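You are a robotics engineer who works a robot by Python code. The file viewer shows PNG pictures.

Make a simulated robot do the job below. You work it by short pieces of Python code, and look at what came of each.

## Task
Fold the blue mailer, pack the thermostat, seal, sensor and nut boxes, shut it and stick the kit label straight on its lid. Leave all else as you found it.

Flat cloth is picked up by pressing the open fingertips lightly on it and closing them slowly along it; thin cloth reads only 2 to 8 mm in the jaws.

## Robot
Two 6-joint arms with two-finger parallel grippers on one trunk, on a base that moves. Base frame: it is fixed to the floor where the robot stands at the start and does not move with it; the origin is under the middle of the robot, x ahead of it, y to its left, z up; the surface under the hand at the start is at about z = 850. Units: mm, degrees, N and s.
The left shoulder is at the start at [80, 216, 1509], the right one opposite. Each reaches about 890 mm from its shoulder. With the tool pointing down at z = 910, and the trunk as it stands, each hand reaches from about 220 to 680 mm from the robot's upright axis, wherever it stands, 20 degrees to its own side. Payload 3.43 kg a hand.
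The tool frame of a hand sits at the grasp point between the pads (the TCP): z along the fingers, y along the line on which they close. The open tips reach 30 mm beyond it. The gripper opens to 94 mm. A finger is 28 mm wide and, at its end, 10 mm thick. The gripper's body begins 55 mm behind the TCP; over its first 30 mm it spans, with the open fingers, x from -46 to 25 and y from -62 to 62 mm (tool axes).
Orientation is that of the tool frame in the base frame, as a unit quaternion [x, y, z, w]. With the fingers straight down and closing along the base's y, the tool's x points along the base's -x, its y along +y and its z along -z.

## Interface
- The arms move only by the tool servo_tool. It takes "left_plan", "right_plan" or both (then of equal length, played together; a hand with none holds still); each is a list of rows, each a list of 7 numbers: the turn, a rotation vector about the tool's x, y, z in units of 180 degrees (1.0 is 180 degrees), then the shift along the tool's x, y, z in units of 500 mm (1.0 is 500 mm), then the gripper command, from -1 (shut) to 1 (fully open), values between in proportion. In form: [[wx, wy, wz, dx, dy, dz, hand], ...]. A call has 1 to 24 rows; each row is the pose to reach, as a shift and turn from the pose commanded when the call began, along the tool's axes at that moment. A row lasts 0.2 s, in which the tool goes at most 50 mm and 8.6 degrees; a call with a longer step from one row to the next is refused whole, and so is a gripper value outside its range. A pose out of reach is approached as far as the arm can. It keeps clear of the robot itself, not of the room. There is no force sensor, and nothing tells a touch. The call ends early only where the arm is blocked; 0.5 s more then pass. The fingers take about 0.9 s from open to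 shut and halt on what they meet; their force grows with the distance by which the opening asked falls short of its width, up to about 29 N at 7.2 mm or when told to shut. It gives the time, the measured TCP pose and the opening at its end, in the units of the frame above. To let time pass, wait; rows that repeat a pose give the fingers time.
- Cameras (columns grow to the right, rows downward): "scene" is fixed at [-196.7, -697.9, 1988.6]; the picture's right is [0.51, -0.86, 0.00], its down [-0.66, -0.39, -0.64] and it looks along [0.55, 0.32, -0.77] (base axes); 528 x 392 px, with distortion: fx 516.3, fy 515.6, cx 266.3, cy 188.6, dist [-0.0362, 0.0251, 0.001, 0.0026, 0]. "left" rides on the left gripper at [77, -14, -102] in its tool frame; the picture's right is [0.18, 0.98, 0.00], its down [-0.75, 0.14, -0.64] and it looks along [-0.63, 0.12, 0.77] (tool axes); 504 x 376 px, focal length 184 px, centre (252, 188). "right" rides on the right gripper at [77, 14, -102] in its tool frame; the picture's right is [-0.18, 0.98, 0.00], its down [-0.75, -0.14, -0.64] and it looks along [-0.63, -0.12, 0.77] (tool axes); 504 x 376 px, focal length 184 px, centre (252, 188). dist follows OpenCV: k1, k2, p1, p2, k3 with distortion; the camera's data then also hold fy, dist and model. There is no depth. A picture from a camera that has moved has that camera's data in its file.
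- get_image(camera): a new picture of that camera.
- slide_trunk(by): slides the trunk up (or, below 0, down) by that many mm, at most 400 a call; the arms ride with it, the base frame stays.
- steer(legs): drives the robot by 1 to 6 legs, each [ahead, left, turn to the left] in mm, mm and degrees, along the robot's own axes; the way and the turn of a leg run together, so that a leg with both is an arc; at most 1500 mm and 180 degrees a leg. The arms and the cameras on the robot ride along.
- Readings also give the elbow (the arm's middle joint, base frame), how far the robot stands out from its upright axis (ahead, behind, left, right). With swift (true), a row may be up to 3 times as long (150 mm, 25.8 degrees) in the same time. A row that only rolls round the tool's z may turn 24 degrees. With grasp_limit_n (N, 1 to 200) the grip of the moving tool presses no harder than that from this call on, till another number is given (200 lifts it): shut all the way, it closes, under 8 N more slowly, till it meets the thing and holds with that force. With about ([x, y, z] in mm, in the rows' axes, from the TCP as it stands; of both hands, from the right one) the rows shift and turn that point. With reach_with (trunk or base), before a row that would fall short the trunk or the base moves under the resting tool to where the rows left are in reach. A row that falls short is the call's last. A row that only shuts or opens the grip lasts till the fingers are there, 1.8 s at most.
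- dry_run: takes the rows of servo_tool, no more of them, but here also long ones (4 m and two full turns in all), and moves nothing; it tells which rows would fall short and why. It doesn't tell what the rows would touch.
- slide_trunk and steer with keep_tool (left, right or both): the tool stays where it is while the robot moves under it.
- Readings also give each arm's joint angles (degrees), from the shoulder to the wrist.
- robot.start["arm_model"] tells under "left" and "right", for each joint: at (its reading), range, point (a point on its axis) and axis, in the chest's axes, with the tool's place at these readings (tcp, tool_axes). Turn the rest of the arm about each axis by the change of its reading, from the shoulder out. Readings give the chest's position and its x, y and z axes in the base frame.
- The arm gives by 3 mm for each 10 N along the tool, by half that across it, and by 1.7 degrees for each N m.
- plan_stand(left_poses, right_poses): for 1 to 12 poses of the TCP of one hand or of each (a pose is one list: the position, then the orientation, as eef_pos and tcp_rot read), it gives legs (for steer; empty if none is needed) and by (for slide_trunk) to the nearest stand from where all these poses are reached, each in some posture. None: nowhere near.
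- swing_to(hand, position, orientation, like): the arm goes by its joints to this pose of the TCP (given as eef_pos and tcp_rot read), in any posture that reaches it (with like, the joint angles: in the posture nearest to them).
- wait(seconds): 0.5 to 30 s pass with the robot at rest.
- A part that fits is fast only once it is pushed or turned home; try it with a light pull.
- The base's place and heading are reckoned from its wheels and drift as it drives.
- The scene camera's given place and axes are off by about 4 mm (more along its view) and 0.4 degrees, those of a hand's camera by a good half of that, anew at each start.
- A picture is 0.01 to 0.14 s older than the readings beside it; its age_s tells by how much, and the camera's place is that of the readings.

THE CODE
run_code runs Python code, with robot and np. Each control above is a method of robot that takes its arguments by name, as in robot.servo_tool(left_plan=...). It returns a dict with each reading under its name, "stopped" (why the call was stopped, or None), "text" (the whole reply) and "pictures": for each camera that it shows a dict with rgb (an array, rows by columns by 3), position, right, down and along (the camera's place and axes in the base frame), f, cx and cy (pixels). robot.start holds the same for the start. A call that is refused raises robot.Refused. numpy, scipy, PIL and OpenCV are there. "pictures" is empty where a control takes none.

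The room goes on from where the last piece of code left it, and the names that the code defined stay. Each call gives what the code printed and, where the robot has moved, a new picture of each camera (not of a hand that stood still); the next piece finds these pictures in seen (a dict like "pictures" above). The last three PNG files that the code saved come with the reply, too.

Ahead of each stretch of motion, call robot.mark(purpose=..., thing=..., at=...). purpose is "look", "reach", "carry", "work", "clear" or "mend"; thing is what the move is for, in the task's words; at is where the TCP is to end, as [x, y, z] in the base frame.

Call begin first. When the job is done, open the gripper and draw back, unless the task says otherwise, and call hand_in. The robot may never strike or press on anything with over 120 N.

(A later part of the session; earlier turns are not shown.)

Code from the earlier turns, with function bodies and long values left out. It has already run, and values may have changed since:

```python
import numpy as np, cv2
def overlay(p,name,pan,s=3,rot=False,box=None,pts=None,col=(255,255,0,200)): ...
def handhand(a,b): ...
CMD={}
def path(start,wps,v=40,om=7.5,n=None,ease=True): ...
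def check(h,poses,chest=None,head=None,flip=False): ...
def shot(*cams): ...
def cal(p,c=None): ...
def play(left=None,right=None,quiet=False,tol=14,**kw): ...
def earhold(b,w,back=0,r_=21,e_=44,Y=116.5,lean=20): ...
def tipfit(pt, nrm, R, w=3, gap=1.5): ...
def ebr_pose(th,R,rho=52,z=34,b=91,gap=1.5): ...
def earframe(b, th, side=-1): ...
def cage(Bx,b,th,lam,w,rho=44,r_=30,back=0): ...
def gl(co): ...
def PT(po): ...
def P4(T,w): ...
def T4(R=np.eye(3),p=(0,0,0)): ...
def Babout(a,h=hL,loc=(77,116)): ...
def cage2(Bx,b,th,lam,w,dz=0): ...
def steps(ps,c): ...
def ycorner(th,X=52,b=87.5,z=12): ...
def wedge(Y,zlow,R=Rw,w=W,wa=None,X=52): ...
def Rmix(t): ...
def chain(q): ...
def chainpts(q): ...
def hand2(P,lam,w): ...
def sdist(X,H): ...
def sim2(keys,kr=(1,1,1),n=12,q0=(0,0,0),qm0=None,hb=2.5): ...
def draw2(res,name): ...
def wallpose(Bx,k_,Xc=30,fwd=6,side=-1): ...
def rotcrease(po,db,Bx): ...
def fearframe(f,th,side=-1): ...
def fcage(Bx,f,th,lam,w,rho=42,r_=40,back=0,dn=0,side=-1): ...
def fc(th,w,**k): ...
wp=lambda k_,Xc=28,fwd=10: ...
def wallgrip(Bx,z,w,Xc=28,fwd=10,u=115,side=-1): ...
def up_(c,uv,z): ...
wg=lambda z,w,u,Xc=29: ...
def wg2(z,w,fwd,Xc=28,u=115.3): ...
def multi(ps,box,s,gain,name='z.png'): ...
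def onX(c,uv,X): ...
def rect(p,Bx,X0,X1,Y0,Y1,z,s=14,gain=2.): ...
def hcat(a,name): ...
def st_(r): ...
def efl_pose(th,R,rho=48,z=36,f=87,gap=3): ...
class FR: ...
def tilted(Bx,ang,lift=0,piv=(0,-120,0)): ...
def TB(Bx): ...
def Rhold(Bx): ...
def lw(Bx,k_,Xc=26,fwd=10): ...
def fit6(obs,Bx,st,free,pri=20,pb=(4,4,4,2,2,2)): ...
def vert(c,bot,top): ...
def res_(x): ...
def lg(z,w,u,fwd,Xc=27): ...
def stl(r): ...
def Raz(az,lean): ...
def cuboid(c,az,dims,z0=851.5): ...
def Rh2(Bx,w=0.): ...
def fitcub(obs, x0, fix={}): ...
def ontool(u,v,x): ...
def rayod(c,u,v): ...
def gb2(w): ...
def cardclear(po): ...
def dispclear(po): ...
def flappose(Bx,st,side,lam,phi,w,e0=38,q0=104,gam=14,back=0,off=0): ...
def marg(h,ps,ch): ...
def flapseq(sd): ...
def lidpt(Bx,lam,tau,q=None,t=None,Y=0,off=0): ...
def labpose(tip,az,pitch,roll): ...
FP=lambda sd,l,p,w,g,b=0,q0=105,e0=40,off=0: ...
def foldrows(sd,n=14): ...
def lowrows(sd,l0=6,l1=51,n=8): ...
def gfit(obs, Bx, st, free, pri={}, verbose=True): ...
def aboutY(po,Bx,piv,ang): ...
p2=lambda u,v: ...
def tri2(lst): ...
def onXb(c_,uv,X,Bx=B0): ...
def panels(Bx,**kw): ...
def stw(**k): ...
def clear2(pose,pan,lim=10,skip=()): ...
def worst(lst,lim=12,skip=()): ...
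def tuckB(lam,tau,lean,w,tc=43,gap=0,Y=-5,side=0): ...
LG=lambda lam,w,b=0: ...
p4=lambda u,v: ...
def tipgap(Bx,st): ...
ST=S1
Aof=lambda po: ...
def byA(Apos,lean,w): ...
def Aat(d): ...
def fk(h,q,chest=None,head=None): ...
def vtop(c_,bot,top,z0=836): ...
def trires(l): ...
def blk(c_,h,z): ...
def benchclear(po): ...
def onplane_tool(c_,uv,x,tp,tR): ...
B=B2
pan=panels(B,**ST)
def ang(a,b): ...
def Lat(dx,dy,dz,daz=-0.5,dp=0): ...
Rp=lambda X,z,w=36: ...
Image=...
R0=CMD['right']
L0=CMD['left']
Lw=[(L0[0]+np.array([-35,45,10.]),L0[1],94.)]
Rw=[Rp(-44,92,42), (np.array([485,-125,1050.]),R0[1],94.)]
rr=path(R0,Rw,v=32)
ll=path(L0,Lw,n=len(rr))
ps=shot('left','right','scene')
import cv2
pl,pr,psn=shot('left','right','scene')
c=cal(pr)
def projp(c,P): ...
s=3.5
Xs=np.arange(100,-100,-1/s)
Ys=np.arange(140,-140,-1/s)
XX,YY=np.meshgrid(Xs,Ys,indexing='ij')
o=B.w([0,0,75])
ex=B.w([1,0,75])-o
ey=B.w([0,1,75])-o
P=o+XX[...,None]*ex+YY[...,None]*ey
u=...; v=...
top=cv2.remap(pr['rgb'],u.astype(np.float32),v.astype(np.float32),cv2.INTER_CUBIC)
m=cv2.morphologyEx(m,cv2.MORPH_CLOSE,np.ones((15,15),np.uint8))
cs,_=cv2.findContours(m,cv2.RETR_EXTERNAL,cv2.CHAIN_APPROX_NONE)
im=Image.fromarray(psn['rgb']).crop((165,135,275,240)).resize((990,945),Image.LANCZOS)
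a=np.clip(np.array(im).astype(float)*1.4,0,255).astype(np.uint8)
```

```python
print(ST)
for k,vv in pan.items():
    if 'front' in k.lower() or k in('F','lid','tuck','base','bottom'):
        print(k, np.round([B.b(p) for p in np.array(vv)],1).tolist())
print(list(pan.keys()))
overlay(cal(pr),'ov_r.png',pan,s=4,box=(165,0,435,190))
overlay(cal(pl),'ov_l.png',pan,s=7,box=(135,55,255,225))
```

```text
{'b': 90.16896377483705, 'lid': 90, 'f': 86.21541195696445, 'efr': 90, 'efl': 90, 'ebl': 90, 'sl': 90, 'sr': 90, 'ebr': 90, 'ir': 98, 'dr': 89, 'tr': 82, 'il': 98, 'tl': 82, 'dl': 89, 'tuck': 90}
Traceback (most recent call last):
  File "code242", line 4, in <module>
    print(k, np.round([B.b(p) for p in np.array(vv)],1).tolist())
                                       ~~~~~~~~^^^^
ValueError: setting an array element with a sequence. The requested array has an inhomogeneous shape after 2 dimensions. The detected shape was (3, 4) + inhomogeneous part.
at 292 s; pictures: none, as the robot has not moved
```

```python
overlay(cal(pr),'ov_r.png',pan,s=4,box=(165,0,435,190))
overlay(cal(pl),'ov_l.png',pan,s=7,box=(135,55,255,225))
```

```text
at 292 s; pictures: ov_r.png, ov_l.png
```

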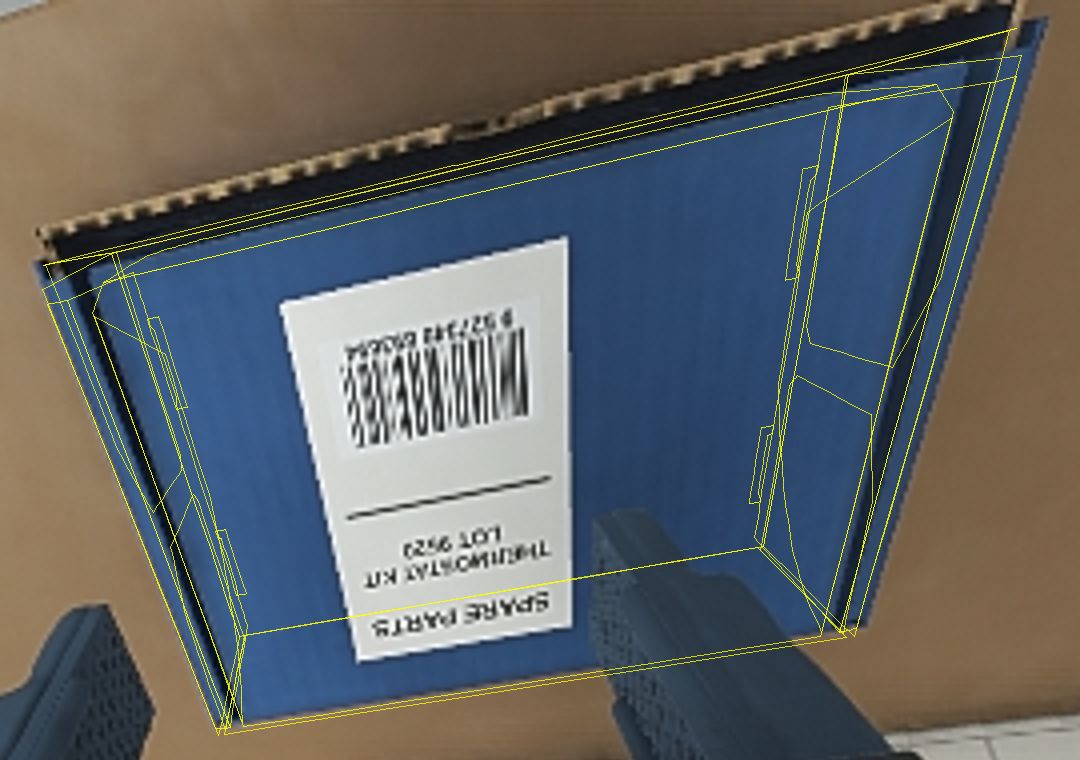

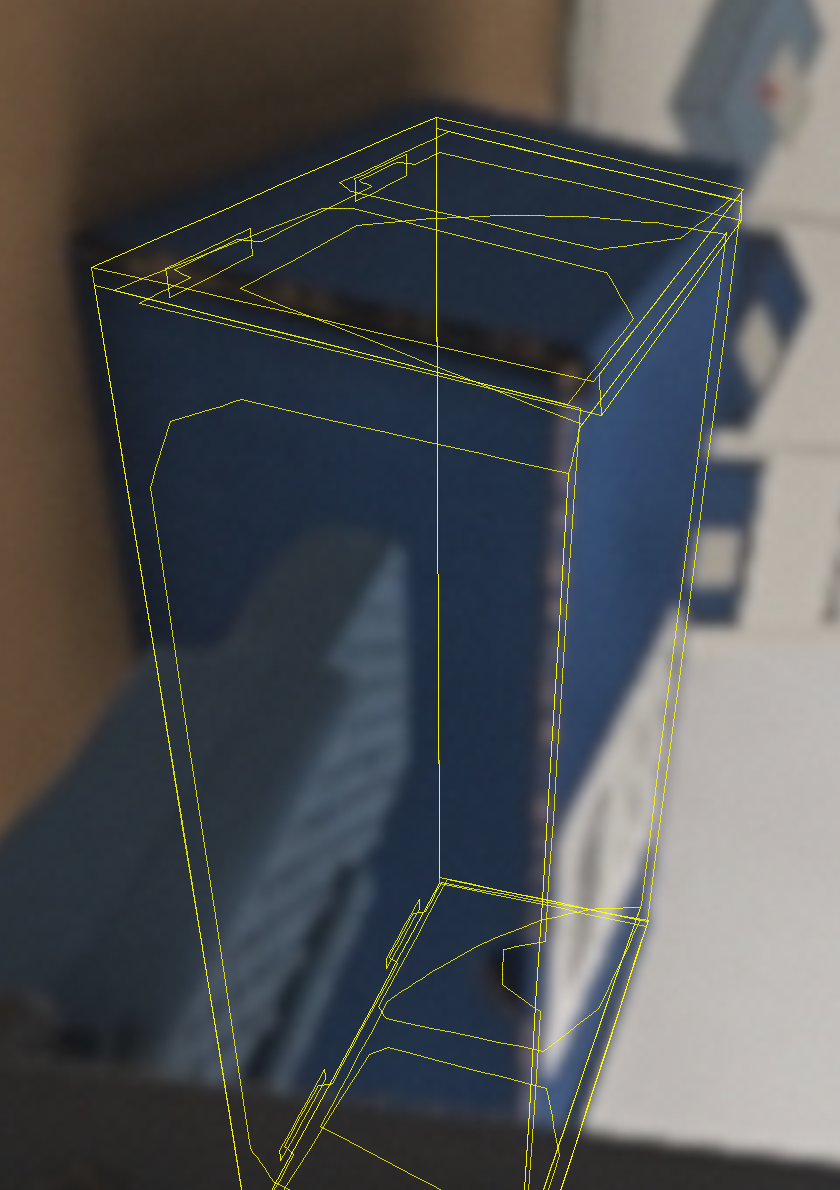

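```python
robot.wait(seconds=3)
pl2,pr2,ps2=shot('left','right','scene')
for a,b,n in ((pl,pl2,'l'),(pr,pr2,'r'),(psn,ps2,'s')):
    d=np.abs(cv2.GaussianBlur(a['rgb'],(5,5),0).astype(float)-cv2.GaussianBlur(b['rgb'],(5,5),0)).max(2)
    print(n,d.mean().round(2),(d>25).sum())
s0=robot.start['pictures']['scene']['rgb']
Image.fromarray(np.hstack([s0,ps2['rgb']])).resize((528*3,588),Image.LANCZOS).save('cmp.png')
Image.fromarray(pr2['rgb']).resize((1008,752),Image.LANCZOS).save('r.png')
```

```text
l 9.16 15
r 19.88 40540
s 1.36 0
at 295 s; pictures: scene, cmp.png, r.png
```

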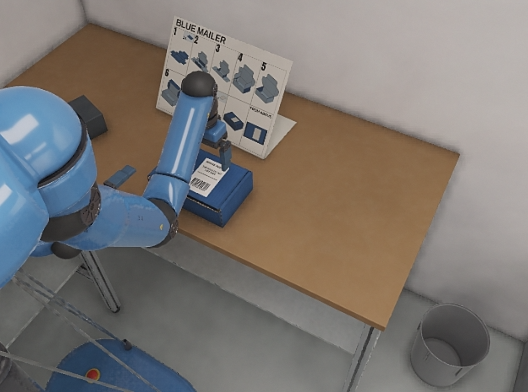

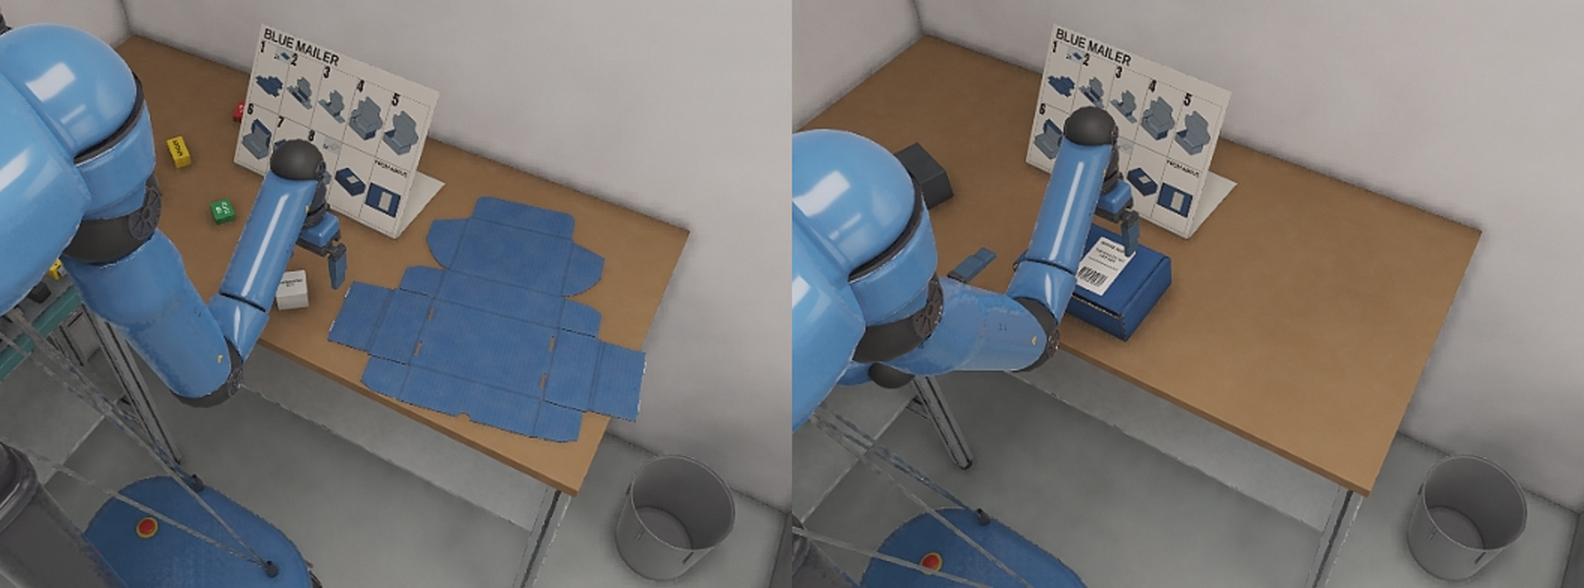

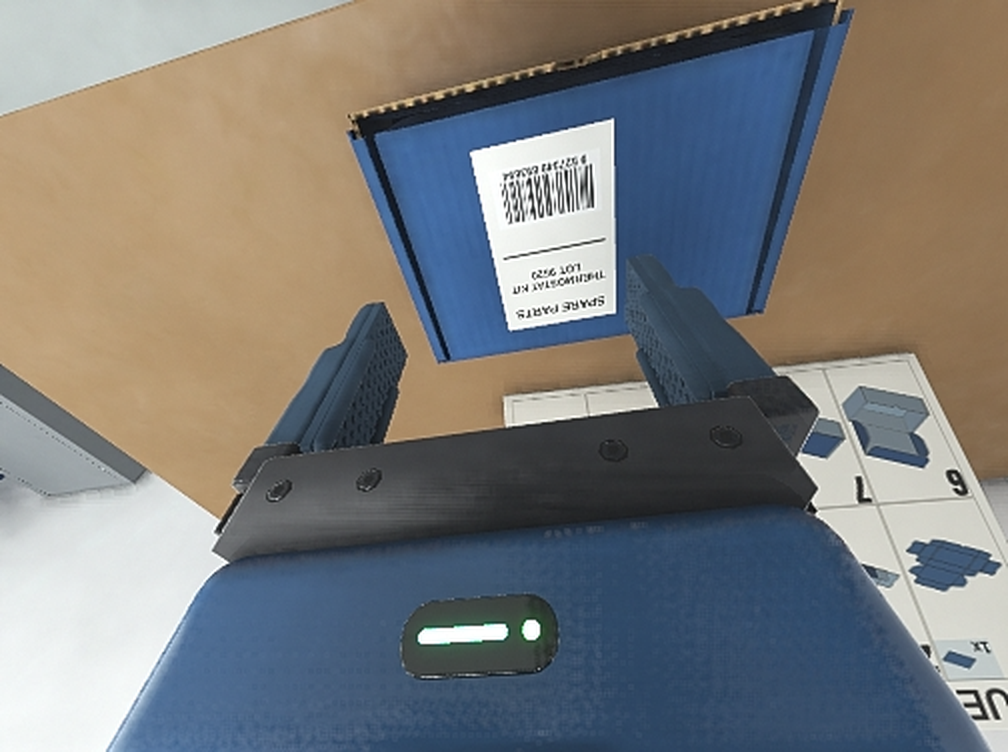

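Request:
hand_in()

```text
Handed in.
```

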